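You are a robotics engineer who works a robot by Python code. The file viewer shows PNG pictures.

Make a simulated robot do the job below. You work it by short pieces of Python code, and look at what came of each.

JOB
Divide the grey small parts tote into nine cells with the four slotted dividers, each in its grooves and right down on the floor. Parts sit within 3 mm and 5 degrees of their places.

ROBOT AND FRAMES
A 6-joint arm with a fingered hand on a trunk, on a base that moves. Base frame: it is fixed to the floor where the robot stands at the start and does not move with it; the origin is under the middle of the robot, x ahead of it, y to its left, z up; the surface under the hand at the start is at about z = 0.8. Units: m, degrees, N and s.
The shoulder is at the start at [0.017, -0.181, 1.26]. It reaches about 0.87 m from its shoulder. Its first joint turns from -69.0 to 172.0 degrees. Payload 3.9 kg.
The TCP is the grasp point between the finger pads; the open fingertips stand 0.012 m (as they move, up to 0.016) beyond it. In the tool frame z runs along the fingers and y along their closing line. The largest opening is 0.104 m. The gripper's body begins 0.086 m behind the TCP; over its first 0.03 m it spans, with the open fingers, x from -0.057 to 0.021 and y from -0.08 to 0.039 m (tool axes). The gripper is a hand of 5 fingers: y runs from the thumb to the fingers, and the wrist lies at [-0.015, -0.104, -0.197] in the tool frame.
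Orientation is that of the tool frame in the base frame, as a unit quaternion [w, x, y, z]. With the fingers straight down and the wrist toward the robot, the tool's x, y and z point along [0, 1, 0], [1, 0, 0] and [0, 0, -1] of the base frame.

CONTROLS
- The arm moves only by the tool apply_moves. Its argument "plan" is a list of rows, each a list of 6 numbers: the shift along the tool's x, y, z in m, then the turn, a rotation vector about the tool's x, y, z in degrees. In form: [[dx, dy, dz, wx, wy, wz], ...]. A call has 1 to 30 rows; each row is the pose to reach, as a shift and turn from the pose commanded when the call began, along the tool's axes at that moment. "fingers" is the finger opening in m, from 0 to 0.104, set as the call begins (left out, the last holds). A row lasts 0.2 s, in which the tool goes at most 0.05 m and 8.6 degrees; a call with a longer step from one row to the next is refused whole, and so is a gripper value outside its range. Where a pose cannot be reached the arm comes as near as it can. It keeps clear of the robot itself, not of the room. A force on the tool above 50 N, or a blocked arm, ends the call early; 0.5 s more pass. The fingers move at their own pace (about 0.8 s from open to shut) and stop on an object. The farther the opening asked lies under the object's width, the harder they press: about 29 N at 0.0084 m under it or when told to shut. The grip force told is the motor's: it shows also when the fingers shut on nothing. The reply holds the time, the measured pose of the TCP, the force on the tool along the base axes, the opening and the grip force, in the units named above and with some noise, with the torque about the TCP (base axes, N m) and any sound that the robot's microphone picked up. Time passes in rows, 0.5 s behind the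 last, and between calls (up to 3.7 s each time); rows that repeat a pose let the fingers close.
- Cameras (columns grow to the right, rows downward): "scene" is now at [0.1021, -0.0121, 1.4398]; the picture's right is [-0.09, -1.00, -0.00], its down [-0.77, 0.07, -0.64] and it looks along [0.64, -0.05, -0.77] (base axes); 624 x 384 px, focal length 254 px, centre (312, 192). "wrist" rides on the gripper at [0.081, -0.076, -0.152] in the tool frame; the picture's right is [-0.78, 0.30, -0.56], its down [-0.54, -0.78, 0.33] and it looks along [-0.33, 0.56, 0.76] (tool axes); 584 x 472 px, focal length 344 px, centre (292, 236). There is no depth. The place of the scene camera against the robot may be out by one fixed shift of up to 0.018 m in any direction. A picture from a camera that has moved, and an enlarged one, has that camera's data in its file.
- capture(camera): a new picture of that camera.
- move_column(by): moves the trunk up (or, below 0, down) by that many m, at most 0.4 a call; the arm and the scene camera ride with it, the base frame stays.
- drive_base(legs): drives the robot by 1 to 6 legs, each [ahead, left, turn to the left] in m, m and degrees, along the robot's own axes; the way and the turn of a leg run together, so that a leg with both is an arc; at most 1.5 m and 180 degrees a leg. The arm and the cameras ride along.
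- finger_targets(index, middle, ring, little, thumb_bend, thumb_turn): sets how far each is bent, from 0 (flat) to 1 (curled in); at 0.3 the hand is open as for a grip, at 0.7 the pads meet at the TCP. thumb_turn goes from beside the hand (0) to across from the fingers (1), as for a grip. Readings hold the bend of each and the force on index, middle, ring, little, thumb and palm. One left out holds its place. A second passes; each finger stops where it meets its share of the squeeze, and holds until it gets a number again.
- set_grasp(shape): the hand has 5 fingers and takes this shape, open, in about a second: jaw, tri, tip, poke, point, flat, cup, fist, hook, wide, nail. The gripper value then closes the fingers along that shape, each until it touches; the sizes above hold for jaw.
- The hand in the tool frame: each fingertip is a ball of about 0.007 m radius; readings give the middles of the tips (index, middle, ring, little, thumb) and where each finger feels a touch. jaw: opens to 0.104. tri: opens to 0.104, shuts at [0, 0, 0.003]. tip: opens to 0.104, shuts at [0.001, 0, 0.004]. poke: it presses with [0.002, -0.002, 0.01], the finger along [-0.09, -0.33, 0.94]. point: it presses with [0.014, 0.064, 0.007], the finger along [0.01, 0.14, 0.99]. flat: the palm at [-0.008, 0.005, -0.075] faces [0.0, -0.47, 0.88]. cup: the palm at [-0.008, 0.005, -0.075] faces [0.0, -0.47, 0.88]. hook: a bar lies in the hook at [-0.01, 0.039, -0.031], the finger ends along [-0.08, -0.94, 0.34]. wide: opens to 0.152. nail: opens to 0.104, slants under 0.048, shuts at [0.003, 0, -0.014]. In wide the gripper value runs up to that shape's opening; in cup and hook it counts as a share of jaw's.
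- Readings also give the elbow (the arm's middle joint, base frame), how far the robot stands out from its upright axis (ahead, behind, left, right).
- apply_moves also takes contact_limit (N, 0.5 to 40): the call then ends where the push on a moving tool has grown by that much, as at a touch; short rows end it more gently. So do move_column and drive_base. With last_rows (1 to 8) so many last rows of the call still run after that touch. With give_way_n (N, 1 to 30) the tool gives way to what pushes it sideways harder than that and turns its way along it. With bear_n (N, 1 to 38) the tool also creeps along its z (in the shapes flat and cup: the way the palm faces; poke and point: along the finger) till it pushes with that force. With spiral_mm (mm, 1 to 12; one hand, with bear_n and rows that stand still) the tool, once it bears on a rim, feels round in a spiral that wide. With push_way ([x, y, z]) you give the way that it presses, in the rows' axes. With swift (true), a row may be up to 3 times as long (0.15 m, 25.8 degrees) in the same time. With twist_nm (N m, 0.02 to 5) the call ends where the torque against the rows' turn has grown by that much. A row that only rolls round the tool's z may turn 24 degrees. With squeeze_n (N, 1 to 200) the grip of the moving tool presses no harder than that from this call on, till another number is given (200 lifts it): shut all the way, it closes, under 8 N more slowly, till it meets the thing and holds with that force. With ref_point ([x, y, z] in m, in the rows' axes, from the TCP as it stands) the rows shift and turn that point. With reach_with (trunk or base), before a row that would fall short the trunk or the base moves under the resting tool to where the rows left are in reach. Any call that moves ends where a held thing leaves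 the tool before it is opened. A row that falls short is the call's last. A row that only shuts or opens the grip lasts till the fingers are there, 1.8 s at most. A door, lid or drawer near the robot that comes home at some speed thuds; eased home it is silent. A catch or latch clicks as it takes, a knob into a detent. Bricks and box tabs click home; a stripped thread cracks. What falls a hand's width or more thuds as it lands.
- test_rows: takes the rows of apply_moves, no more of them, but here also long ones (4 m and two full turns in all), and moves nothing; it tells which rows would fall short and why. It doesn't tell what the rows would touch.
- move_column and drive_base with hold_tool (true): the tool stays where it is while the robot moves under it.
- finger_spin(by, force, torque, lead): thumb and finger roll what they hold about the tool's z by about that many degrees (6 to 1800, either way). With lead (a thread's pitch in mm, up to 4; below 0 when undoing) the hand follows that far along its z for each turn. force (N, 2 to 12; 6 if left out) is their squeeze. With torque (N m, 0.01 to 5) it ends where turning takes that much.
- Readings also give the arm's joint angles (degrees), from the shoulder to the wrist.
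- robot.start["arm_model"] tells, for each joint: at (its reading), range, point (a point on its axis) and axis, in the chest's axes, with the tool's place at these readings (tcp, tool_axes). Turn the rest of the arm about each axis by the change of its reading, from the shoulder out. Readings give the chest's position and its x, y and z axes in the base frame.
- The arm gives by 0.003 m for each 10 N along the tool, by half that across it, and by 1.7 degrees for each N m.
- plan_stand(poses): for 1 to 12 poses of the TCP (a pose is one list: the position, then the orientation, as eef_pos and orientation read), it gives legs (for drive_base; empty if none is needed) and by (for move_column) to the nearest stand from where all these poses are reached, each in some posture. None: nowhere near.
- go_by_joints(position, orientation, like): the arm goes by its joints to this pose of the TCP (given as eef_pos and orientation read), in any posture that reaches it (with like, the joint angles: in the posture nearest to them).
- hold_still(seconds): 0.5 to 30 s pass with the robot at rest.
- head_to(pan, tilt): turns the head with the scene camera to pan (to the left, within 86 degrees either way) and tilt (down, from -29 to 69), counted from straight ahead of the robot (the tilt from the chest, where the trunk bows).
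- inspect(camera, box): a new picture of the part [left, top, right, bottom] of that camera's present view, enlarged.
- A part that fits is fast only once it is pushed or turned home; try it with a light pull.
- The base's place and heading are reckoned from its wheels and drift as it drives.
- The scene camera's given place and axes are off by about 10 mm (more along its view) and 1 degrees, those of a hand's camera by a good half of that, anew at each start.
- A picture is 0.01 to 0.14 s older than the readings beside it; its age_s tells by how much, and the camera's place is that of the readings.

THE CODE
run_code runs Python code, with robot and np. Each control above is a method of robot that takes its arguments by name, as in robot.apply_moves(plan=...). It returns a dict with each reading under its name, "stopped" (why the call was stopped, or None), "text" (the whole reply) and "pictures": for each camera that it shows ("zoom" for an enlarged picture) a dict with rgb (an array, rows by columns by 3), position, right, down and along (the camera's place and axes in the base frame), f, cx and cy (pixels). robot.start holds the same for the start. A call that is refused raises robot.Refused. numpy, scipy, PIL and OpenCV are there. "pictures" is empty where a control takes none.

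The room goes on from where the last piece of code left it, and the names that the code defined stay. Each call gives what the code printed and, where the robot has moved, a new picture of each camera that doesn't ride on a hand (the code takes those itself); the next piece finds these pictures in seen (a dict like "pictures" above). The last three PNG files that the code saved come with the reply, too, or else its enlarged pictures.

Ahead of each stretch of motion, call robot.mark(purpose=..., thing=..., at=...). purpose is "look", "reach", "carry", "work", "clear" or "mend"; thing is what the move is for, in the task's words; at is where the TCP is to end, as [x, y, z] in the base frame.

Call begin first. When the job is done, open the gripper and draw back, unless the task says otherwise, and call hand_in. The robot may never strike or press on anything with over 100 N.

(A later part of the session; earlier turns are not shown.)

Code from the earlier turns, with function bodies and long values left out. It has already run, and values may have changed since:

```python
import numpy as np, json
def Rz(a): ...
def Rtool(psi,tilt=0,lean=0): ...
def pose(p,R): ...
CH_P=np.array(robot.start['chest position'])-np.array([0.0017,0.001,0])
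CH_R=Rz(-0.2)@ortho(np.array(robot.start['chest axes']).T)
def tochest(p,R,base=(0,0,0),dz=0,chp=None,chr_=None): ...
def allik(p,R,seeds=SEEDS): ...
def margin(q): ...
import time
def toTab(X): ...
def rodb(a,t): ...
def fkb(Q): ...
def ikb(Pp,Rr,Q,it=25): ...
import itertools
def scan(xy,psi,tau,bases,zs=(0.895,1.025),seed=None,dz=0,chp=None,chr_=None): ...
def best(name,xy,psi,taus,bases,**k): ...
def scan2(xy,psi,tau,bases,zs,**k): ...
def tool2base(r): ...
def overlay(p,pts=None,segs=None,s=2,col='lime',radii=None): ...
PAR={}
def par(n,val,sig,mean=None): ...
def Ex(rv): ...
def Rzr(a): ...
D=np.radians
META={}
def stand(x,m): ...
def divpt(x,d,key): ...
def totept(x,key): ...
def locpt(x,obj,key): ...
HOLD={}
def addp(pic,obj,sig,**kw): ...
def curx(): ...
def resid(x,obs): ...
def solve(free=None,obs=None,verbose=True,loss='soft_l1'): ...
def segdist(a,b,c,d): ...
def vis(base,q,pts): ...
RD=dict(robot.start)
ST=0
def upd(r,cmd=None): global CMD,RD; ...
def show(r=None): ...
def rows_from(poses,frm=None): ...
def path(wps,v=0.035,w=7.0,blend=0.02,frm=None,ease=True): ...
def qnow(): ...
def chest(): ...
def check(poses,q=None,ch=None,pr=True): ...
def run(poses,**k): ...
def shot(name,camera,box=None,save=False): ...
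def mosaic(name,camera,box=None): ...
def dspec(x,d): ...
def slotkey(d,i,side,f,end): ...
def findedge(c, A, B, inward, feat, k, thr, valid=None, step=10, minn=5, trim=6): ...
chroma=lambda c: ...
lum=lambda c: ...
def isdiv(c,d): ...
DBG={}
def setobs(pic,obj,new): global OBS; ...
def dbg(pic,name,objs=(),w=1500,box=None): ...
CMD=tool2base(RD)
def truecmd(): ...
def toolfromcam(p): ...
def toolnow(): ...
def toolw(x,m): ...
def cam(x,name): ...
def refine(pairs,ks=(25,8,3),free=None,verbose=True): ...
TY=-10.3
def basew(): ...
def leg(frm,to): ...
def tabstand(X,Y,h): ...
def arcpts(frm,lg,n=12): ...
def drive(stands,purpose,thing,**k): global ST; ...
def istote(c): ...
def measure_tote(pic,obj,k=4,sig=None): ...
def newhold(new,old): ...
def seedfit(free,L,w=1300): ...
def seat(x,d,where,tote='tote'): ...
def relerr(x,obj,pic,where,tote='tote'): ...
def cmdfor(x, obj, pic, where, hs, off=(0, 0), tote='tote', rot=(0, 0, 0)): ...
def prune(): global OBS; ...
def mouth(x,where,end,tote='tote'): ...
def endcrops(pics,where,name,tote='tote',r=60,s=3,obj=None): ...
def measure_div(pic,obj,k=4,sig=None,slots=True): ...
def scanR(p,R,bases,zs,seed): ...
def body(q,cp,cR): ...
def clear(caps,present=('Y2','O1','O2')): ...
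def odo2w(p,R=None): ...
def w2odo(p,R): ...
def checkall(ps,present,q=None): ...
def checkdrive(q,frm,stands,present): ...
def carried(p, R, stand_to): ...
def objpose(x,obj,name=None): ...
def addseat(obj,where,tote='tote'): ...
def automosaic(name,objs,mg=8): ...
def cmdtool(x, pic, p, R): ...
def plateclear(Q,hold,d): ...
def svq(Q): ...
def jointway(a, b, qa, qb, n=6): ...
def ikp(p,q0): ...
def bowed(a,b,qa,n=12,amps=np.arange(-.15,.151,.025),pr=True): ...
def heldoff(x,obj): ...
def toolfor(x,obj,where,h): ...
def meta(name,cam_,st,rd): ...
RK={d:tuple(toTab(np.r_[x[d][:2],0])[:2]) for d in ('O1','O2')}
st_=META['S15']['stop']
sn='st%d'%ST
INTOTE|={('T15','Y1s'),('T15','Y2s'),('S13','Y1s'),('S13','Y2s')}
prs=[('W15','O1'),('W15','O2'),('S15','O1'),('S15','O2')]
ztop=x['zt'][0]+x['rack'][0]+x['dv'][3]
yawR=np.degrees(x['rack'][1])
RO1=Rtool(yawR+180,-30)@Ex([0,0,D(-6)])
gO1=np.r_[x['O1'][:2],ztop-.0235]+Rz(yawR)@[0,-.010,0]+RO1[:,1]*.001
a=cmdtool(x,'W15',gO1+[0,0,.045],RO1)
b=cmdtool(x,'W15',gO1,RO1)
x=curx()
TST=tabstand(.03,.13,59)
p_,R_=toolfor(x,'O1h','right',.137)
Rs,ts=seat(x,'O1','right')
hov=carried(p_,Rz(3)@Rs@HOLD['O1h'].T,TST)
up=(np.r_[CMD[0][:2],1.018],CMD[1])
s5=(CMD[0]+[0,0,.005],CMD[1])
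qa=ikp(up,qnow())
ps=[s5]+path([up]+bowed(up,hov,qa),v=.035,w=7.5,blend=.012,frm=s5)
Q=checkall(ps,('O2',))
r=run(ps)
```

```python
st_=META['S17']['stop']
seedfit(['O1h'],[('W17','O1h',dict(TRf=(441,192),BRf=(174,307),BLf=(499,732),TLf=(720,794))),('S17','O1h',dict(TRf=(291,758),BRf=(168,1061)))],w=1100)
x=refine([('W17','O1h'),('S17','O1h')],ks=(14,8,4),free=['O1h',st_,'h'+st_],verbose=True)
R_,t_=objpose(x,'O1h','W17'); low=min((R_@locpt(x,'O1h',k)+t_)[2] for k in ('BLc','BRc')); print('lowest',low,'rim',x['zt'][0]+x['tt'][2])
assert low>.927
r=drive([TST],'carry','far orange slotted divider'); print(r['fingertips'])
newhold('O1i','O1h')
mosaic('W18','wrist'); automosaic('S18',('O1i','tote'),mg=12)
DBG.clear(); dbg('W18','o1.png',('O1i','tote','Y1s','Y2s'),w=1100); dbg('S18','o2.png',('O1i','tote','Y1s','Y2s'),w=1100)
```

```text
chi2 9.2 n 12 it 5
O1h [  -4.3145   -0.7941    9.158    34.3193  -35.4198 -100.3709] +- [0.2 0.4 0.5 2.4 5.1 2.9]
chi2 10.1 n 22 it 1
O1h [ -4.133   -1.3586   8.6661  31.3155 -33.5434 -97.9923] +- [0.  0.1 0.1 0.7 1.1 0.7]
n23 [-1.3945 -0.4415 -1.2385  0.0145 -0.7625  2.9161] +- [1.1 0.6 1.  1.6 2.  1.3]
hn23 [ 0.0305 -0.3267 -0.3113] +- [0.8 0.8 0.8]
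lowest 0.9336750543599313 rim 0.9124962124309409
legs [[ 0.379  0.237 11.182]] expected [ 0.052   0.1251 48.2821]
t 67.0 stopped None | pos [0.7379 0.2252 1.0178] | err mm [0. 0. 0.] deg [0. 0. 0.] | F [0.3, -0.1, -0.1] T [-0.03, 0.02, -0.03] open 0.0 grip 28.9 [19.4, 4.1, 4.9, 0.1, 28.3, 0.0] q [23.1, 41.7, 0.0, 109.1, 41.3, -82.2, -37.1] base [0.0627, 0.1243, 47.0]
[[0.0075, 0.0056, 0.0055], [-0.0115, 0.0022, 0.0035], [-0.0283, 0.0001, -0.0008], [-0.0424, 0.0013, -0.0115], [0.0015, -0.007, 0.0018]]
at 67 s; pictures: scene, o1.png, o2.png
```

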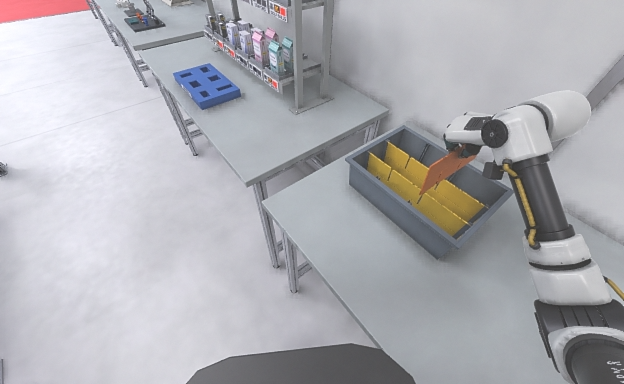

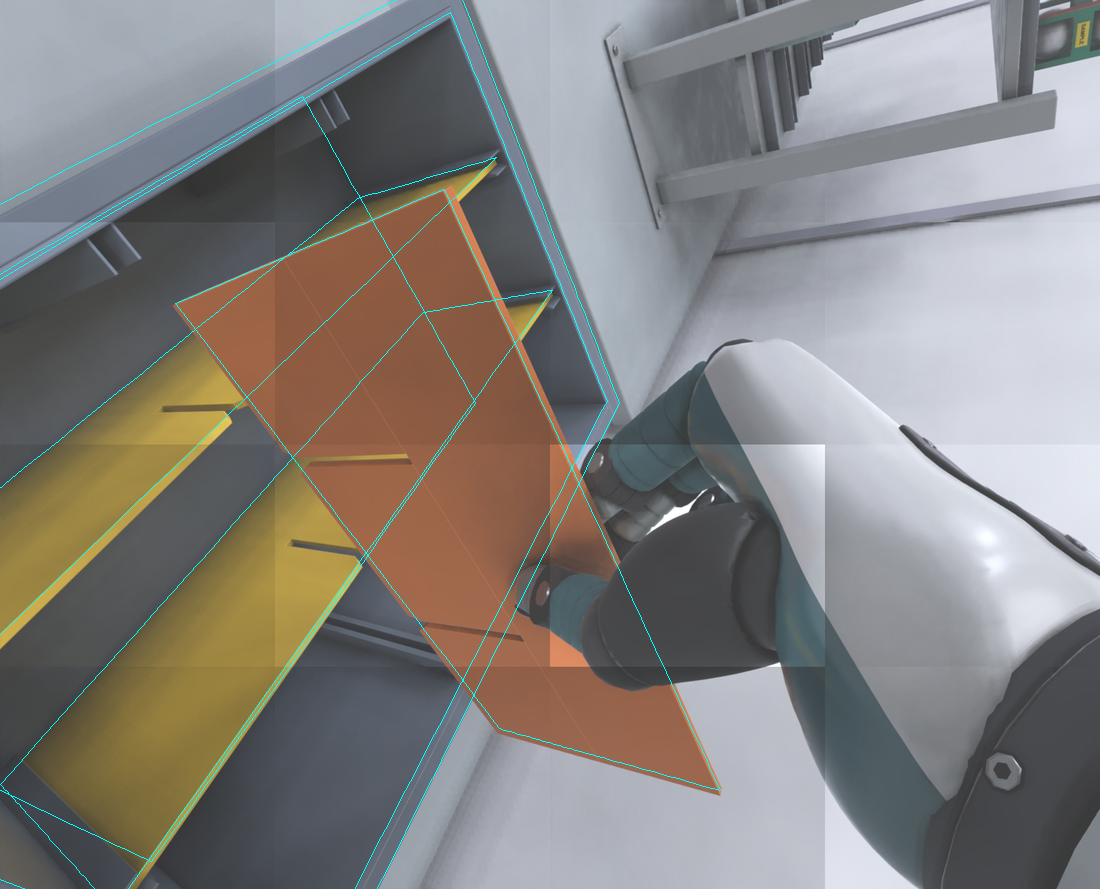

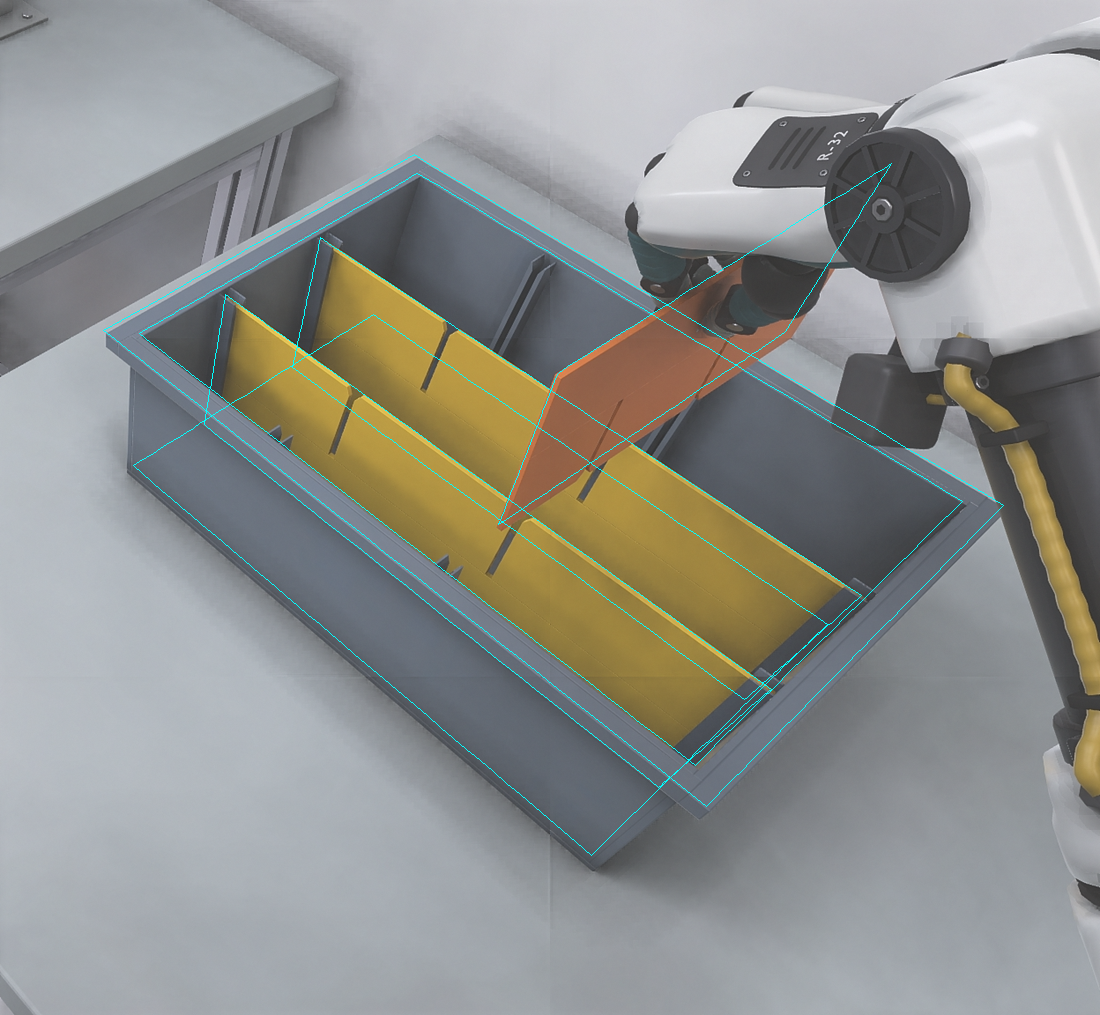

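```python
redness=lambda c:c[...,0]-c[...,1]
_fe=findedge; CUR=['Y']
def findedge(c,A,B,inward,feat,k,thr,valid=None,**kw):
    if feat is chroma and CUR[0]=='O':
        return _fe(c,A,B,inward,redness,k,2.5,lambda i,o:isdiv(i,'O')&~isdiv(o,'O'),**kw)
    return _fe(c,A,B,inward,feat,k,thr,valid,**kw)
_md2=measure_div
def measure_div(pic,obj,k=4,sig=None,slots=True):
    CUR[0]=obj[0]; return _md2(pic,obj,k,sig,slots)
def totefit(Wn,Sn,held,seated=('Y1s','Y2s'),ks=(20,10,4),newstand=True,extra=()):
    st_=META[Sn]['stop']
    for p_ in (Wn,Sn):
        for s_ in seated: INTOTE.add((p_,s_))
    prs=[(p_,o) for p_ in (Wn,Sn) for o in ((held,) if held else ())+('tote',)+tuple(seated)]
    fr=([held] if held else [])+[st_,'h'+st_]+(['st%d'%ST] if newstand else [])+list(extra)
    return refine(prs,ks=ks,free=fr,verbose=True)
seedfit(['st%d'%ST],[('S18','tote',dict(o_NL=(106,335),b_NL=(128,473),b_NR=(594,870),o_NR=(705,809),o_FR=(1003,510),i_NR=(695,770),i_FL=(417,179)))],w=1100)
x=totefit('W18','S18','O1i')
dbg('W18','o1.png',('O1i','tote','Y1s','Y2s'),w=1100); dbg('S18','o2.png',('O1i','tote','Y1s','Y2s'),w=1100)
prune(); t0=time.time(); x=solve(verbose=False); print(time.time()-t0)
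relerr(x,'O1i','W18','right'); print(x['Y1s']*1000,x['Y2s']*1000,x['sl'],x['dv'],x['tt'])
a,b,c=cmdfor(x,'O1i','W18','right',[.130,.116,0])
ps=path([a,b],v=.02,w=3,blend=.006); Q=checkall(ps,('O2',)); print(svq(Q)); Q=checkall(path([c],frm=b),('O2',),Q[-1]); print(svq(Q)); print(a[0],b[0],c[0])
Rt_,tt_=objpose(x,'tote'); pw,Rw=odo2w(*c); print('tips in the tote frame when seated',(np.array(RD['fingertips'])@Rw.T+pw-tt_)@Rt_*1000)
```

```text
chi2 8.7 n 14 it 2
st5 [ 2.6495 -1.4807  7.6114] +- [0.8 1.9 3. ]
chi2 76.5 n 78 it 3
O1i [  -4.2977   -1.3293    8.5275   30.7545  -37.8055 -102.668 ] +- [0.  0.1 0.1 0.6 0.9 0.6]
n24 [-2.8751 -1.2436  1.1832  2.3886  0.5451  0.2773] +- [0.3 0.5 0.1 0.6 0.5 0.9]
hn24 [ 1.1967 -0.8108  0.1668] +- [0.5 0.3 0.8]
st5 [ 1.7817 -1.9695  8.572 ] +- [0.3 0.6 0.9]
  big W18 tote ['o_NL', 'o_NR'] [-2.2 -2.8]
  big S18 tote ['o_FR', 'o_NR'] [1.9 0.6]
54.42523455619812
offset from seat (across, along, up) mm {'BLc': array([ 23.7,  12.7, 139.8]), 'BRc': array([  8.7,  13.3, 132.6]), 'TLc': array([ 20.1,   9.7, 139.9]), 'TRc': array([  4.1,  10.3, 132.3])} deg [ 1.73 -2.22 -3.81]
[ 0.4366  0.1282  0.1892 -0.0302 -0.2215 -0.016 ] [-0.4008  1.3387  0.3067 -1.2595 -0.1445  0.7356] [ 0.0751 -0.035   0.0301 -0.0551] [0.3434 0.2434 0.0076 0.1039 0.0031 0.0522 0.005 ] [0.2462 0.3467 0.1139 0.014  0.0079 0.0035 0.004 ]
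ik ok True min margin 33.9 max step 2.2 end [ 21.  41. 107.  45. -78. -40.]
{'upper': (0.136, 'O2'), 'elbow': (0.132, 'tote'), 'fore': (0.148, 'tote'), 'wrist': (0.204, 'wall'), 'palm': (0.121, 'tote'), 'cam': (0.153, 'tote')}
[0.0807 0.0817 0.0838 0.0849]
ik ok True min margin 37.6 max step 3.5 end [ 14.  33.  97.  39. -64. -49.]
{'upper': (0.103, 'O2'), 'elbow': (0.097, 'tote'), 'fore': (0.084, 'tote'), 'wrist': (0.104, 'tote'), 'palm': (0.005, 'tote'), 'cam': (0.037, 'tote')}
[0.088  0.095  0.1029 0.1111 0.1139]
[0.7296 0.2397 1.0119] [0.7296 0.2397 0.9979] [0.7296 0.2397 0.8819]
tips in the tote frame when seated [[-10.6628 -28.3758  74.9548]
 [  5.427  -28.5556  85.8013]
 [ 18.2916 -28.0285  97.6065]
 [ 25.1923 -25.248  113.7121]
 [ -4.812  -39.9904  81.2252]]
at 67 s; pictures: o1.png, o2.png
```

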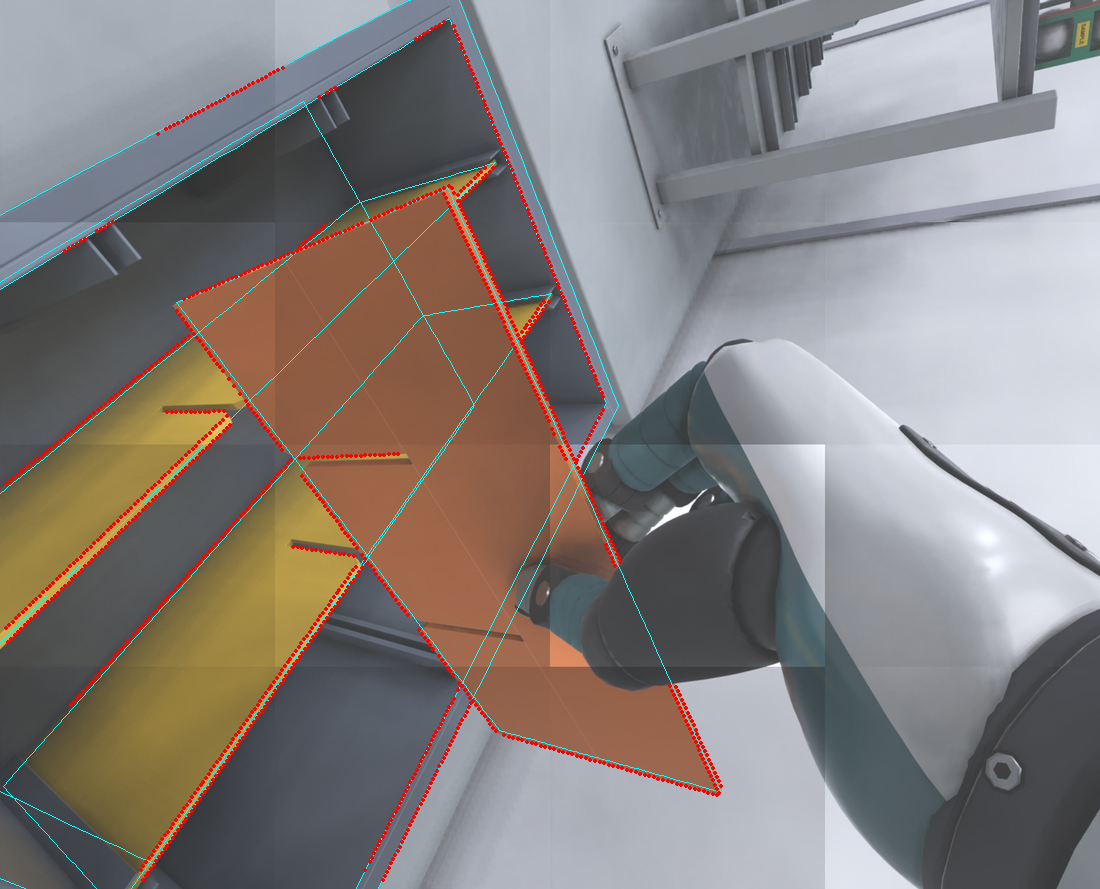

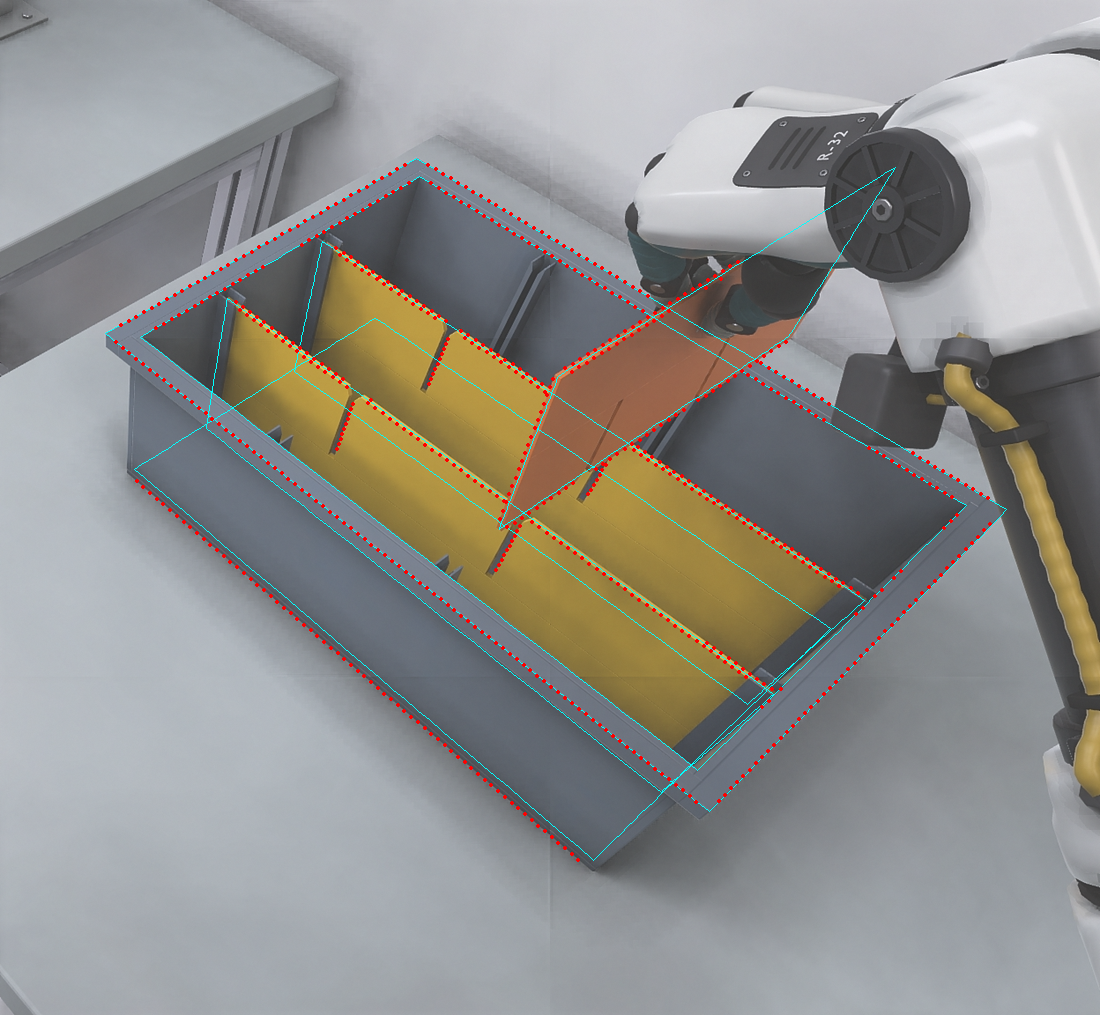

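```python
robot.mark(purpose='carry',thing='far orange slotted divider',at=[float(v_) for v_ in b[0]])
r=run(ps); print(r['fingertips'])
newhold('O1j','O1i'); so=META['S18']['stop']
mosaic('W19','wrist'); automosaic('S19',('O1j','tote'),mg=12); st_=META['S19']['stop']; PAR[st_]['v'][:]=x[so]
x=totefit('W19','S19','O1j',ks=(26,14,8,4),newstand=False)
dbg('W19','o1.png',('O1j','tote','Y1s','Y2s'),w=1100); dbg('S19','o2.png',('O1j','tote','Y1s','Y2s'),w=1100)
relerr(x,'O1j','W19','right'); endcrops(['W19','S19'],'right','m.png',r=90,s=2)
```

```text
t 68.2 stopped None | pos [0.7282 0.2389 1.    ] | err mm [-1.4 -0.8  2.1] deg [-0.16  0.05 -0.03] | F [0.6, 0.6, -0.3] T [0.01, 0.02, -0.01] open 0.0 grip 28.8 [19.4, 4.1, 4.9, 0.0, 28.4, 0.1] q [21.1, 40.9, 0.0, 108.2, 44.6, -78.2, -39.7] base [0.0627, 0.1242, 46.9]
[[0.0075, 0.0056, 0.0055], [-0.0115, 0.0022, 0.0035], [-0.0283, 0.0001, -0.0008], [-0.0424, 0.0013, -0.0115], [0.0015, -0.007, 0.0018]]
chi2 53.9 n 80 it 3
O1j [  -4.1713   -0.6971    8.4955   31.337   -36.5941 -103.711 ] +- [0.  0.1 0.1 0.6 0.9 0.6]
n25 [-1.043   0.1637 -0.0816 -0.5063 -1.351  -1.0021] +- [0.1 0.1 0.1 0.5 0.5 0.4]
hn25 [ 1.1043 -0.7299  0.8509] +- [0.2 0.1 0.2]
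  big W19 tote ['o_NL', 'o_NR'] [-1.2 -2.8]
  big S19 tote ['o_FR', 'o_NR'] [ 1.4 -0.1]
offset from seat (across, along, up) mm {'BLc': array([ -0.1,  -0.5, 115.8]), 'BRc': array([ -0.6,  -0.5, 115.7]), 'TLc': array([ -0.4,  -0.6, 115.8]), 'TRc': array([ -0.9,  -0.6, 115.7])} deg [ 0.04 -0.14 -0.12]
at 68 s; pictures: scene, o1.png, o2.png, m.png
```

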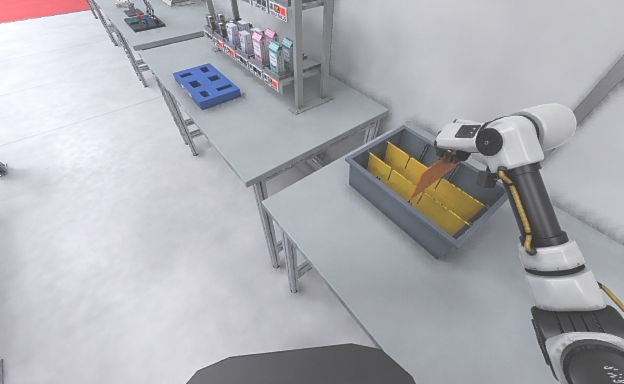

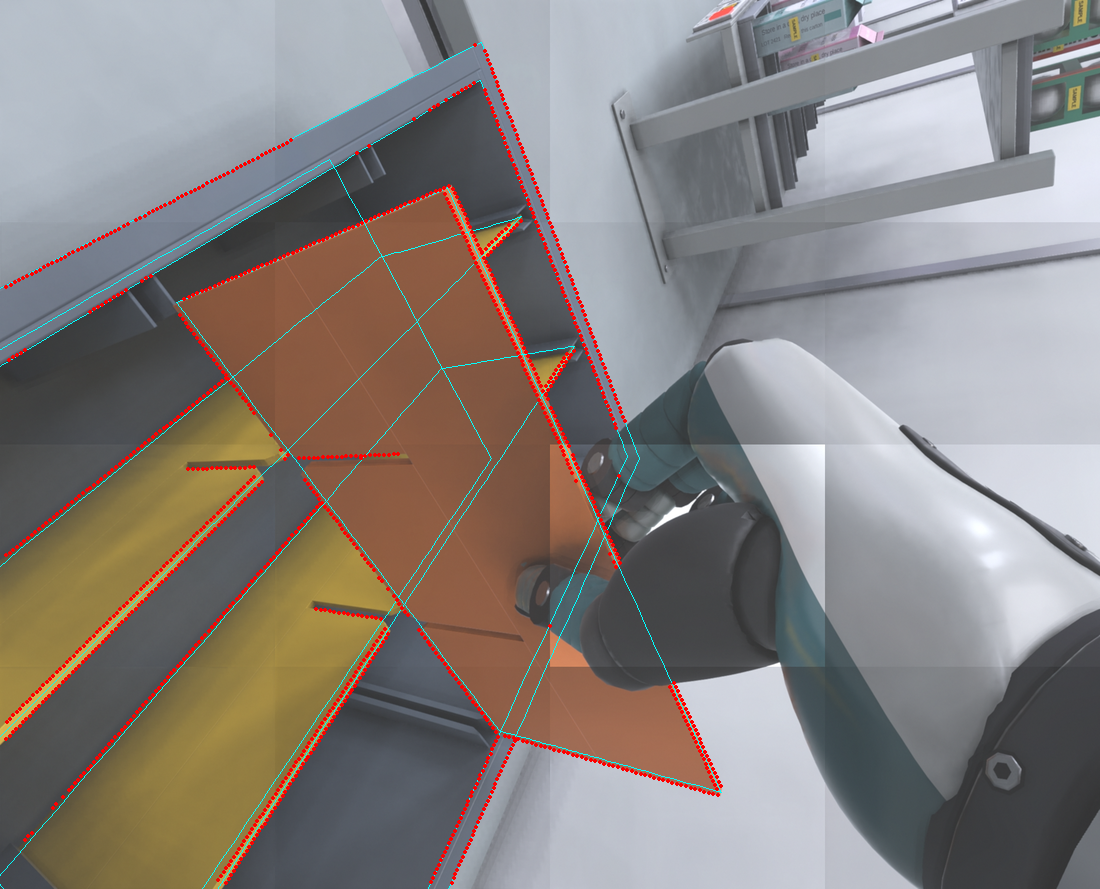

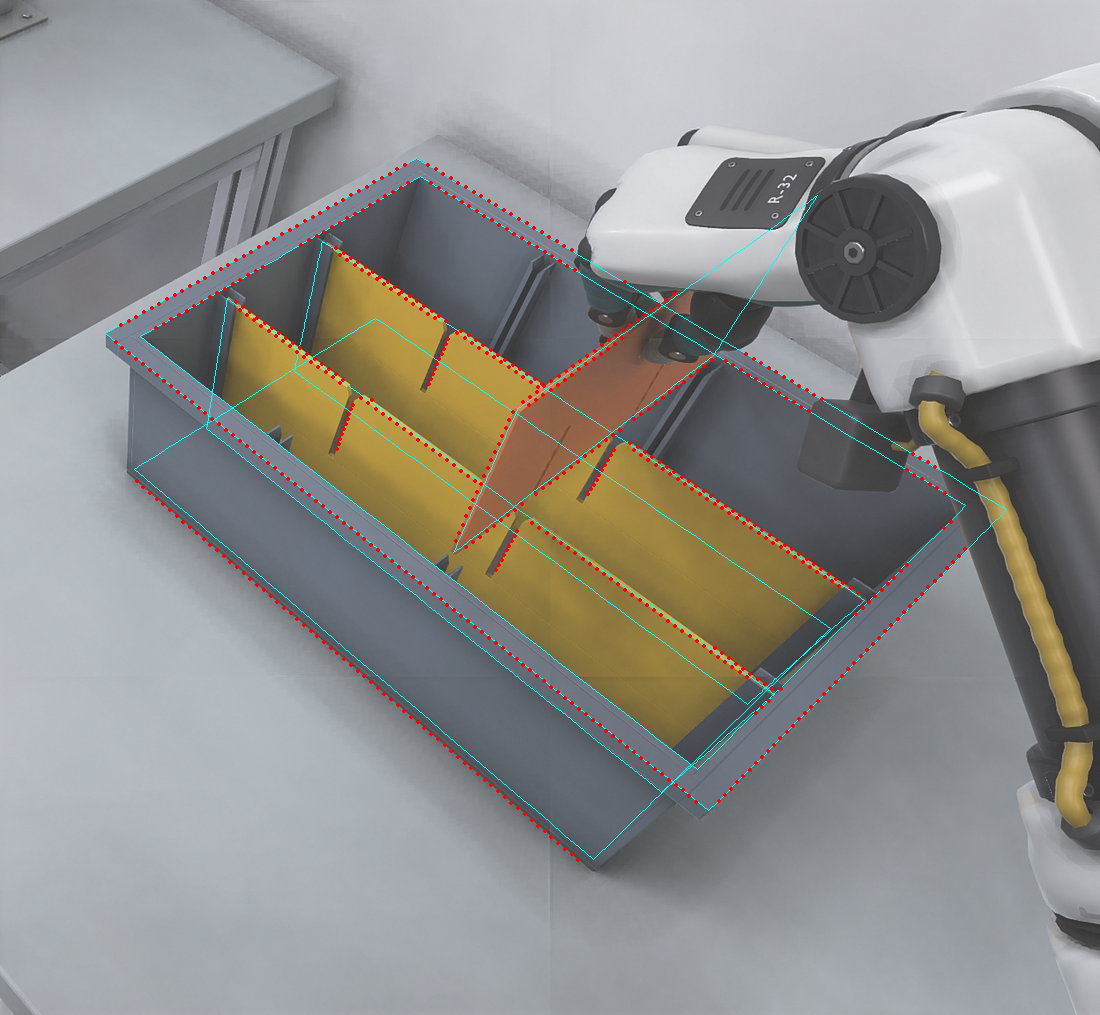

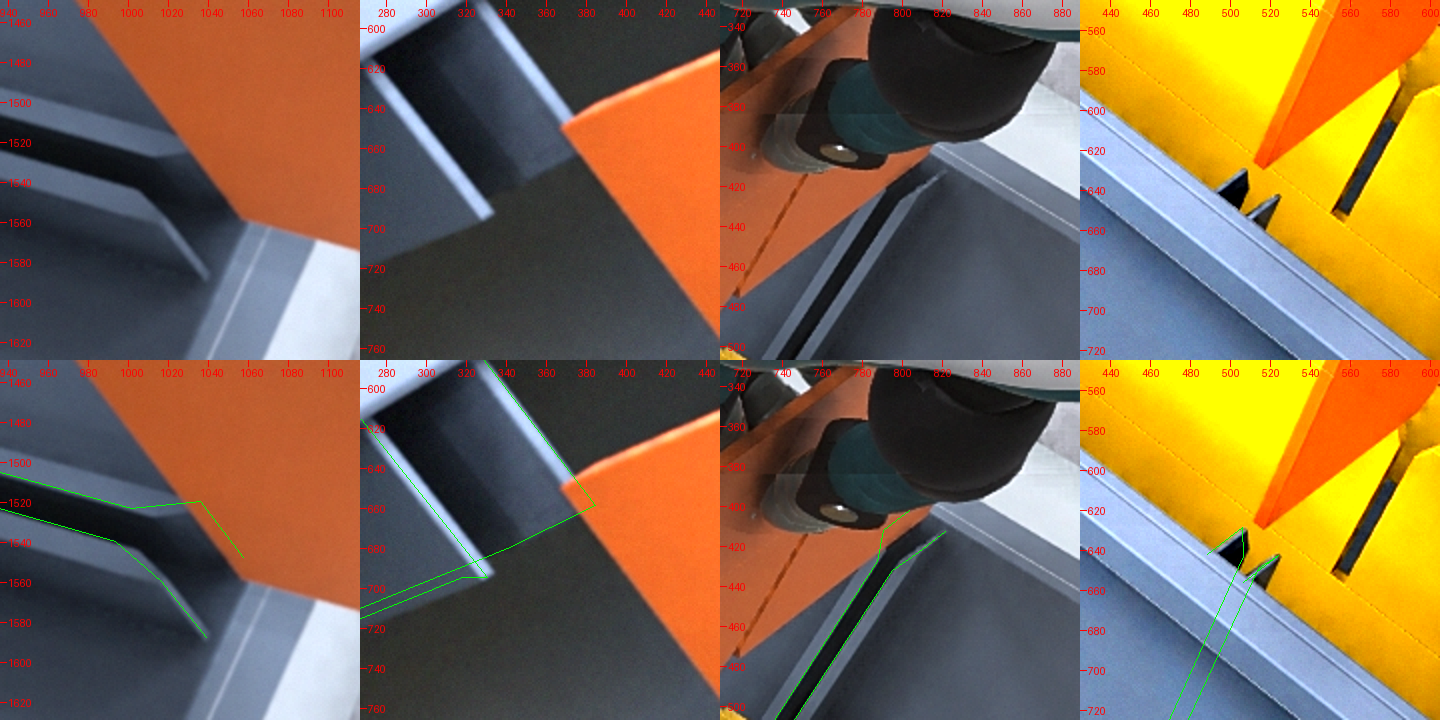

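```python
hs=[.112]+list(np.linspace(.104,-.003,12))
ps=cmdfor(x,'O1j','W19','right',hs); check(ps)
robot.mark(purpose='work',thing='far orange slotted divider',at=[float(v_) for v_ in ps[-1][0]])
z0=toolnow()[0]
r=run(ps,contact_limit=7); print('moved',toolnow()[0]-z0)
newhold('O1k','O1j')
mosaic('W20','wrist'); automosaic('S20',('O1k','tote'),mg=12); so=st_; st_=META['S20']['stop']; PAR[st_]['v'][:]=x[so]
DBG.clear(); dbg('W20','o1.png',('O1k','tote'),w=1100); dbg('S20','o2.png',(),w=1200)
```

```text
ik ok True min margin 37.0 max step 1.1 end [ 14.  33.  97.  39. -64. -50.]
t 73.3 stopped None | pos [0.7286 0.2375 0.8844] | err mm [-1.5 -1.5  5.2] deg [-0.06 -0.29 -0.21] | F [0.6, -0.6, 4.3] T [-0.02, 0.0, 0.02] open 0.0 grip 29.2 [19.5, 3.9, 4.9, 0.1, 28.7, 0.0] q [13.4, 33.2, 0.0, 98.6, 38.8, -64.4, -48.6] base [0.0627, 0.1242, 46.9]
moved [ 0.0002 -0.001  -0.1159]
at 73 s; pictures: scene, o1.png, o2.png
```

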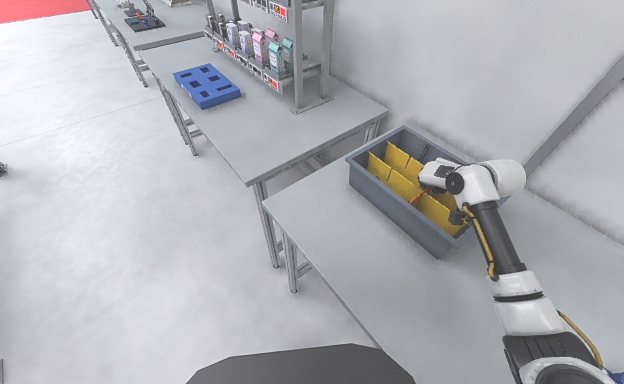

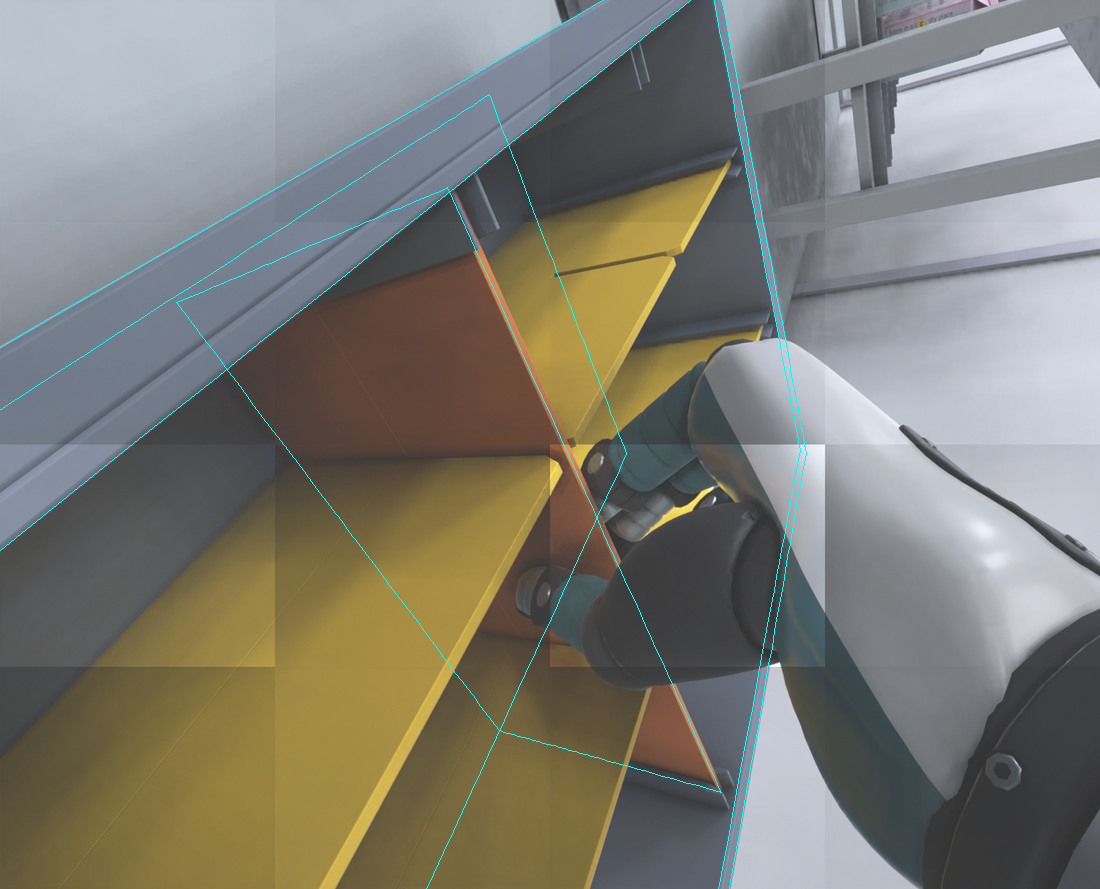

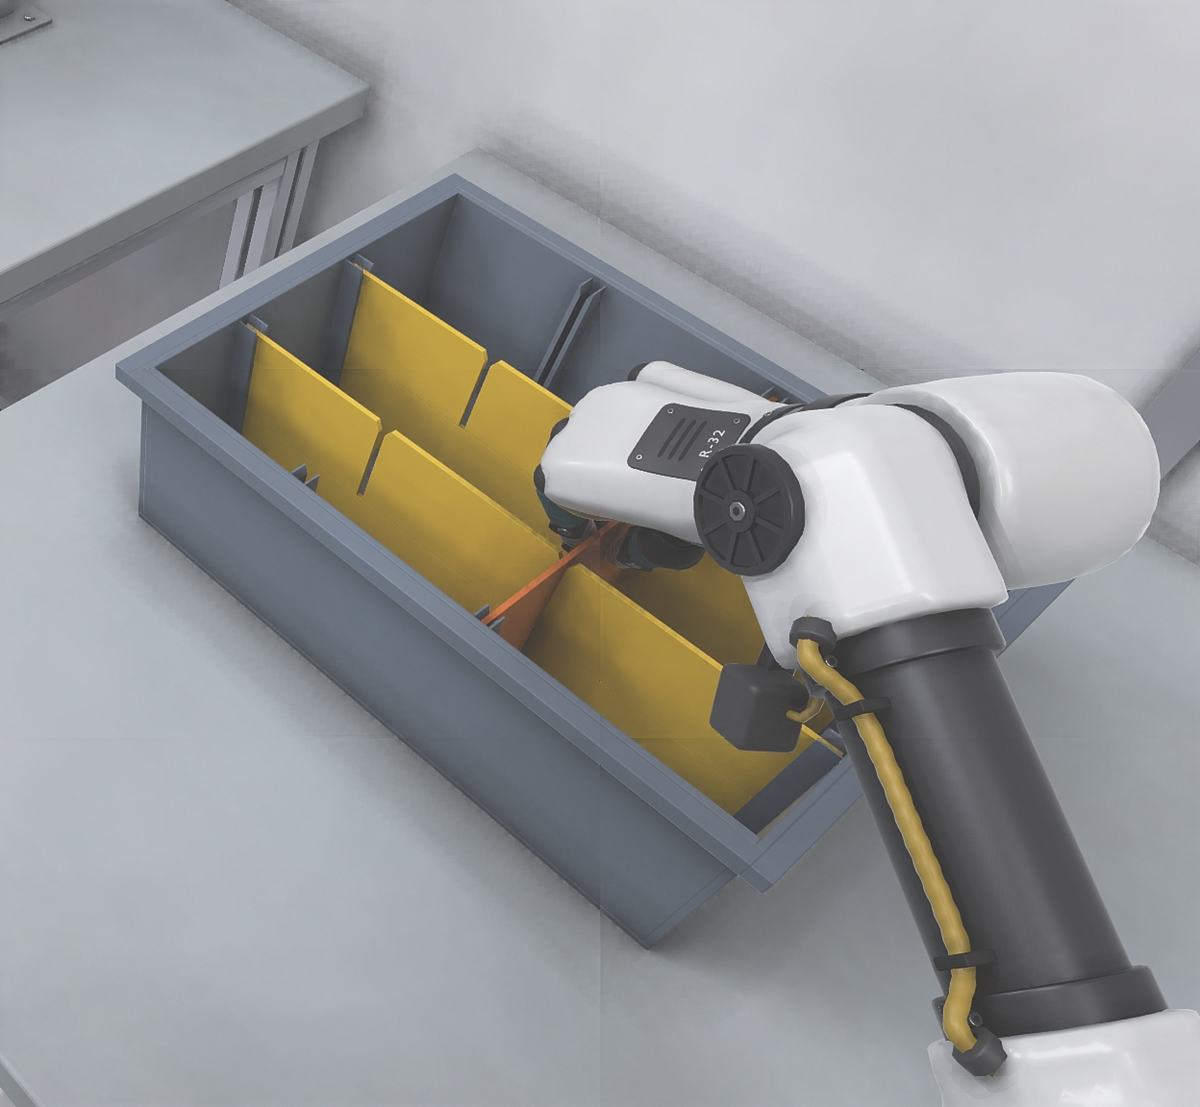

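```python
INTOTE|={('W20','O1k'),('S20','O1k')}
x=totefit('W20','S20','O1k',ks=(12,7,4),newstand=False,extra=('Y2s',)); relerr(x,'O1k','W20','right')
b2=np.array(list(itertools.product((-0.06,-0.03,0.0,0.03),np.arange(0.0,0.31,0.05),np.arange(-30,41,5))))
sc,Qs=scanR((RK['O2'][0],RK['O2'][1]+.01),Rtool(0,-30)@Ex([0,0,D(-9)]),b2,(.885,1.02),[10,20,110,0,-80,-10])
for i in np.argsort(-sc)[:10]: print('  ',b2[i],round(sc[i]),np.round(Qs[0][i]),np.round(Qs[1][i]))
for h in (0,10,15,20,25):
    m=np.where(b2[:,2]==h)[0]; i=m[np.argmax(sc[m])]; print('h',b2[i],round(sc[i]),np.round(Qs[0][i]),np.round(Qs[1][i]))
print(toTab(np.r_[basew()[:2],0]),basew()[2]-TY)
```

```text
chi2 54.7 n 62 it 1
O1k [  -4.0671   -1.1225    7.9173   27.8345  -44.2844 -102.0691] +- [ 2.   0.4  1.3  3.2 21.7  3.7]
n26 [-1.0473  0.6642 -0.0745 -1.6688  1.9614 -0.3352] +- [0.1 0.4 0.1 0.4 0.6 0.4]
hn26 [ 0.734  -0.7371  1.0196] +- [0.3 0.1 0.3]
Y2s [-0.5136  0.4432  0.0948 -0.1472  1.2224  0.938 ] +- [0.1 0.3 0.3 1.2 2.  1.1]
  big W20 tote ['i_NL', 'i_NR'] [-0.3 -2.6]
offset from seat (across, along, up) mm {'BLc': array([ 0.9, -0.6,  0.4]), 'BRc': array([ 1. , -0.6,  0.3]), 'TLc': array([ 0. , -0.6,  0.4]), 'TRc': array([ 0.2, -0.6,  0.3])} deg [ 0.01 -0.46  0.03]
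   [-0.06  0.3  -5.  ] 27 [ 11.  33.  99.  14. -69. -19.] [ 21.  42. 110.  24. -88. -16.]
   [ -0.06   0.3  -20.  ] 25 [ 28.   8.  85.   2. -70. -40.] [ 39.   9.  94.   4. -90. -41.]
   [ -0.06   0.3  -25.  ] 24 [ 32.   1.  80.  -1. -68. -44.] [ 43.   2.  89.  -0. -88. -45.]
   [ -0.06   0.3  -10.  ] 24 [ 18.  23.  94.  10. -70. -28.] [ 29.  28. 105.  15. -91. -27.]
   [ -0.03   0.3  -10.  ] 24 [ 12.  27. 101.  12. -71. -24.] [ 23.  34. 112.  20. -91. -22.]
   [ -0.06   0.3  -15.  ] 24 [ 24.  15.  90.   6. -71. -35.] [ 35.  18. 100.   9. -91. -35.]
   [  0.    0.3 -10. ] 23 [  5.  32. 107.  15. -70. -20.] [ 15.  43. 118.  27. -89. -14.]
   [ -0.03   0.3  -25.  ] 23 [ 28.   3.  87.   1. -71. -44.] [ 39.   4.  97.   2. -92. -45.]
   [  0.03   0.3  -15.  ] 22 [  7.  27. 108.  14. -72. -26.] [ 18.  36. 120.  24. -93. -21.]
   [  0.    0.3 -30. ] 22 [ 27.  -1.  89.   1. -72. -49.] [ 38.  -1.  98.   1. -93. -49.]
h [-0.06  0.25  0.  ] 19 [  2.  35. 107.  11. -71.  -8.] [ 11.  49. 120.  25. -89.  -2.]
h [-0.06  0.   10.  ] 10 [  3. -10. 117. -33. -81. -18.] [  21.  -12.  127.  -37. -105.  -32.]
h [-0.06  0.   15.  ] 5 [ -0.  -3. 121. -30. -85. -11.] [  18.   -3.  131.  -32. -110.  -26.]
h [-0.06  0.05 20.  ] 0 [-12.  23. 127. -13. -88.   9.] [   2.   36.  141.    2. -115.   11.]
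h [-0.06  0.   25.  ] -5 [-11.  15. 128. -21. -91.   7.] [   7.   21.  140.  -15. -120.   -2.]
[0.0429 0.1301 0.    ] 57.68217170311226
at 73 s; pictures: none, as the robot has not moved
```

```python
ztop=x['zt'][0]+x['rack'][0]+x['dv'][3]; yawR=np.degrees(x['rack'][1])
RSTAND=tabstand(0,.28,-10); RO2=Rtool(yawR,-30)@Ex([0,0,D(-9)])
gO2=np.r_[x['O2'][:2],ztop-.0225]+Rz(yawR)@[0,.011,0]+RO2[:,1]*.001
pre=carried(gO2+[0,0,.075],RO2,RSTAND); print(pre[0])
h0=(CMD[0]+[0,0,.003],CMD[1]); up=(np.r_[CMD[0][:2],.955],CMD[1])
ps=[h0,h0]+path([up,pre],v=.035,w=7,blend=.010,frm=h0); Q=checkall(ps,('O2',)); print(np.c_[np.round(Q),svq(Q),[p_[0] for p_ in ps]])
checkdrive(Q[-1],basew(),[RSTAND],('O2',)); print(np.array([toTab(np.r_[a[:2],0])[:2] for a in arcpts(basew(),leg(basew(),RSTAND),6)]))
for h in (0,.135): q=ikp(carried(gO2+[0,0,h],RO2,RSTAND),Q[-1]); print(np.round(q),svq(q),clear(body(q,np.r_[RSTAND[:2],0]+Rz(RSTAND[2])@CH_P,Rz(RSTAND[2])@CH_R),('O2',)))
print(robot.test_rows(plan=rows_from(ps))['text'])
robot.mark(purpose='clear',thing='far orange slotted divider',at=[float(v_) for v_ in pre[0]])
r=run(ps,fingers=.027)
addseat('O1s','right'); automosaic('S21',('tote',),mg=10); DBG.clear(); dbg('S21','o1.png',(),w=1200)
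```

```text
[0.6906 0.1814 0.9609]
ik ok True min margin 27.0 max step 6.9 end [ 10.  35. 117.  17. -84. -17.]
{'upper': (0.083, 'O2'), 'elbow': (0.08, 'O2'), 'fore': (0.085, 'tote'), 'wrist': (0.104, 'tote'), 'palm': (0.006, 'tote'), 'cam': (0.037, 'tote')}
[[ 14.      33.      97.      40.     -64.     -50.       0.1143   0.7301   0.239    0.8822]
 [ 14.      33.      97.      40.     -64.     -50.       0.1143   0.7301   0.239    0.8822]
 [ 15.      34.      99.      40.     -66.     -48.       0.1104   0.7301   0.239    0.897 ]
 [ 16.      36.     102.      41.     -69.     -46.       0.1023   0.7301   0.239    0.9267]
 [ 17.      38.     104.      42.     -72.     -43.       0.0949   0.7287   0.2369   0.9519]
 [ 15.      38.     108.      37.     -74.     -36.       0.0889   0.7207   0.2253   0.9564]
 [ 13.      38.     111.      31.     -76.     -29.       0.0835   0.7117   0.2122   0.9578]
 [ 11.      37.     114.      25.     -79.     -23.       0.0789   0.7027   0.1991   0.9591]
 [ 10.      35.     116.      19.     -82.     -18.       0.0752   0.6938   0.186    0.9605]
 [ 10.      35.     117.      17.     -84.     -17.       0.0742   0.6906   0.1814   0.9609]]
drive {'upper': (0.055, 'O2'), 'elbow': (0.052, 'O2'), 'fore': (0.098, 'O2'), 'wrist': (0.176, 'tote'), 'palm': (0.083, 'tote'), 'cam': (0.127, 'tote')}
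[[ 0.0429  0.1301]
 [ 0.0203  0.1542]
 [ 0.0041  0.1829]
 [-0.005   0.2147]
 [-0.0064  0.2476]
 [ 0.      0.28  ]]
[  5.  29. 109.  11. -72. -20.] [0.0998] {'upper': (0.285, 'table'), 'elbow': (0.208, 'table'), 'fore': (0.131, 'O2'), 'wrist': (0.131, 'O2'), 'palm': (0.013, 'O2'), 'cam': (0.093, 'O2')}
[ 16.  39. 121.  23. -93. -15.] [0.0593] {'upper': (0.282, 'table'), 'elbow': (0.243, 'O2'), 'fore': (0.237, 'O2'), 'wrist': (0.251, 'O2'), 'palm': (0.148, 'O2'), 'cam': (0.203, 'O2')}
every row is in reach
fingertips at the last pose, as now bent (base frame): [[0.689, 0.185, 0.954], [0.701, 0.178, 0.965], [0.712, 0.17, 0.976], [0.719, 0.169, 0.994], [0.688, 0.172, 0.96]]
t 75.8 stopped None | pos [0.6897 0.1805 0.9618] | err mm [-0.9 -0.9  0.9] deg [ 0.35 -0.    0.16] | F [-0.2, -0.7, -0.4] T [-0.01, 0.01, -0.01] open 0.0258 grip 0.1 [0.1, 0.0, 0.0, 0.0, 0.0, 0.0] q [9.0, 35.7, 0.0, 118.4, 17.9, -84.0, -15.6] base [0.0627, 0.1242, 46.9]
at 76 s; pictures: scene, o1.png
```

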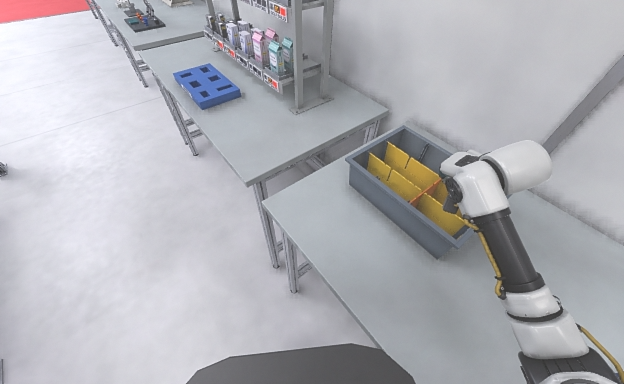

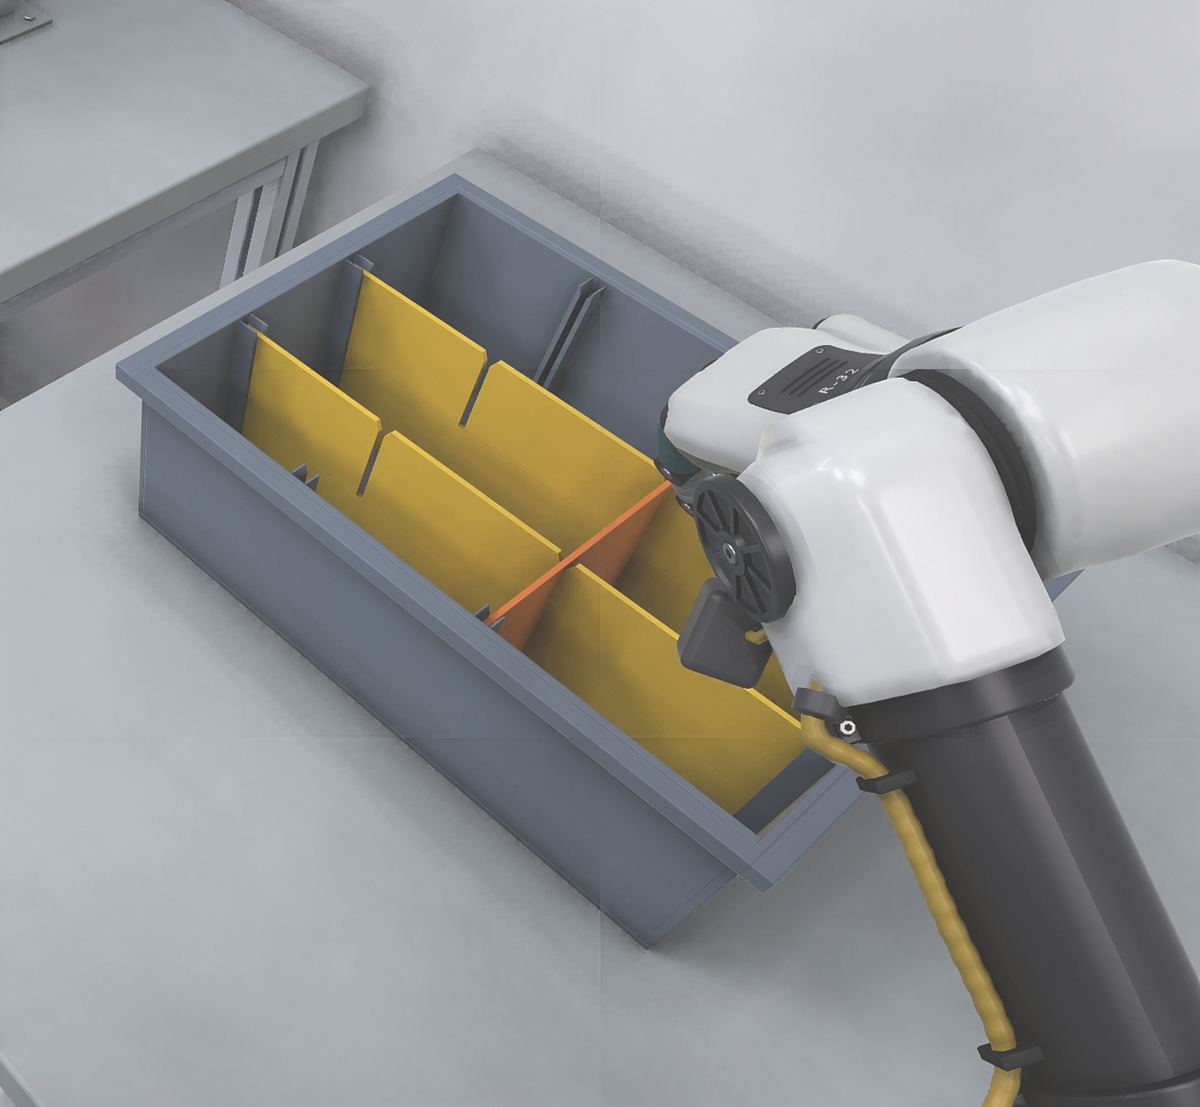

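```python
print(RD['elbow'])
r=drive([RSTAND],'reach','near orange slotted divider')
mosaic('W22','wrist'); automosaic('S22',('O2',),mg=14); automosaic('T22',('tote',),mg=10)
DBG.clear(); dbg('W22','o1.png',('O2',),w=1100); dbg('S22','o2.png',('O2',),w=1100); dbg('T22','o3.png',('tote',),w=1100)
```

```text
[0.3925, -0.0693, 0.9984]
legs [[  0.023   0.164 -67.682]] expected [  0.0486   0.2795 -20.7822]
t 79.0 stopped None | pos [ 0.3359 -0.2745  0.9625] | err mm [0. 0. 0.] deg [0. 0. 0.] | F [-0.3, 0.8, 0.0] T [0.0, -0.02, -0.02] open 0.0258 grip 0.0 [0.1, 0.1, 0.0, 0.1, 0.0, 0.0] q [8.9, 35.8, 0.0, 118.3, 18.0, -83.8, -15.5] base [0.0501, 0.2847, -21.0]
at 79 s; pictures: scene, o1.png, o2.png, o3.png
```

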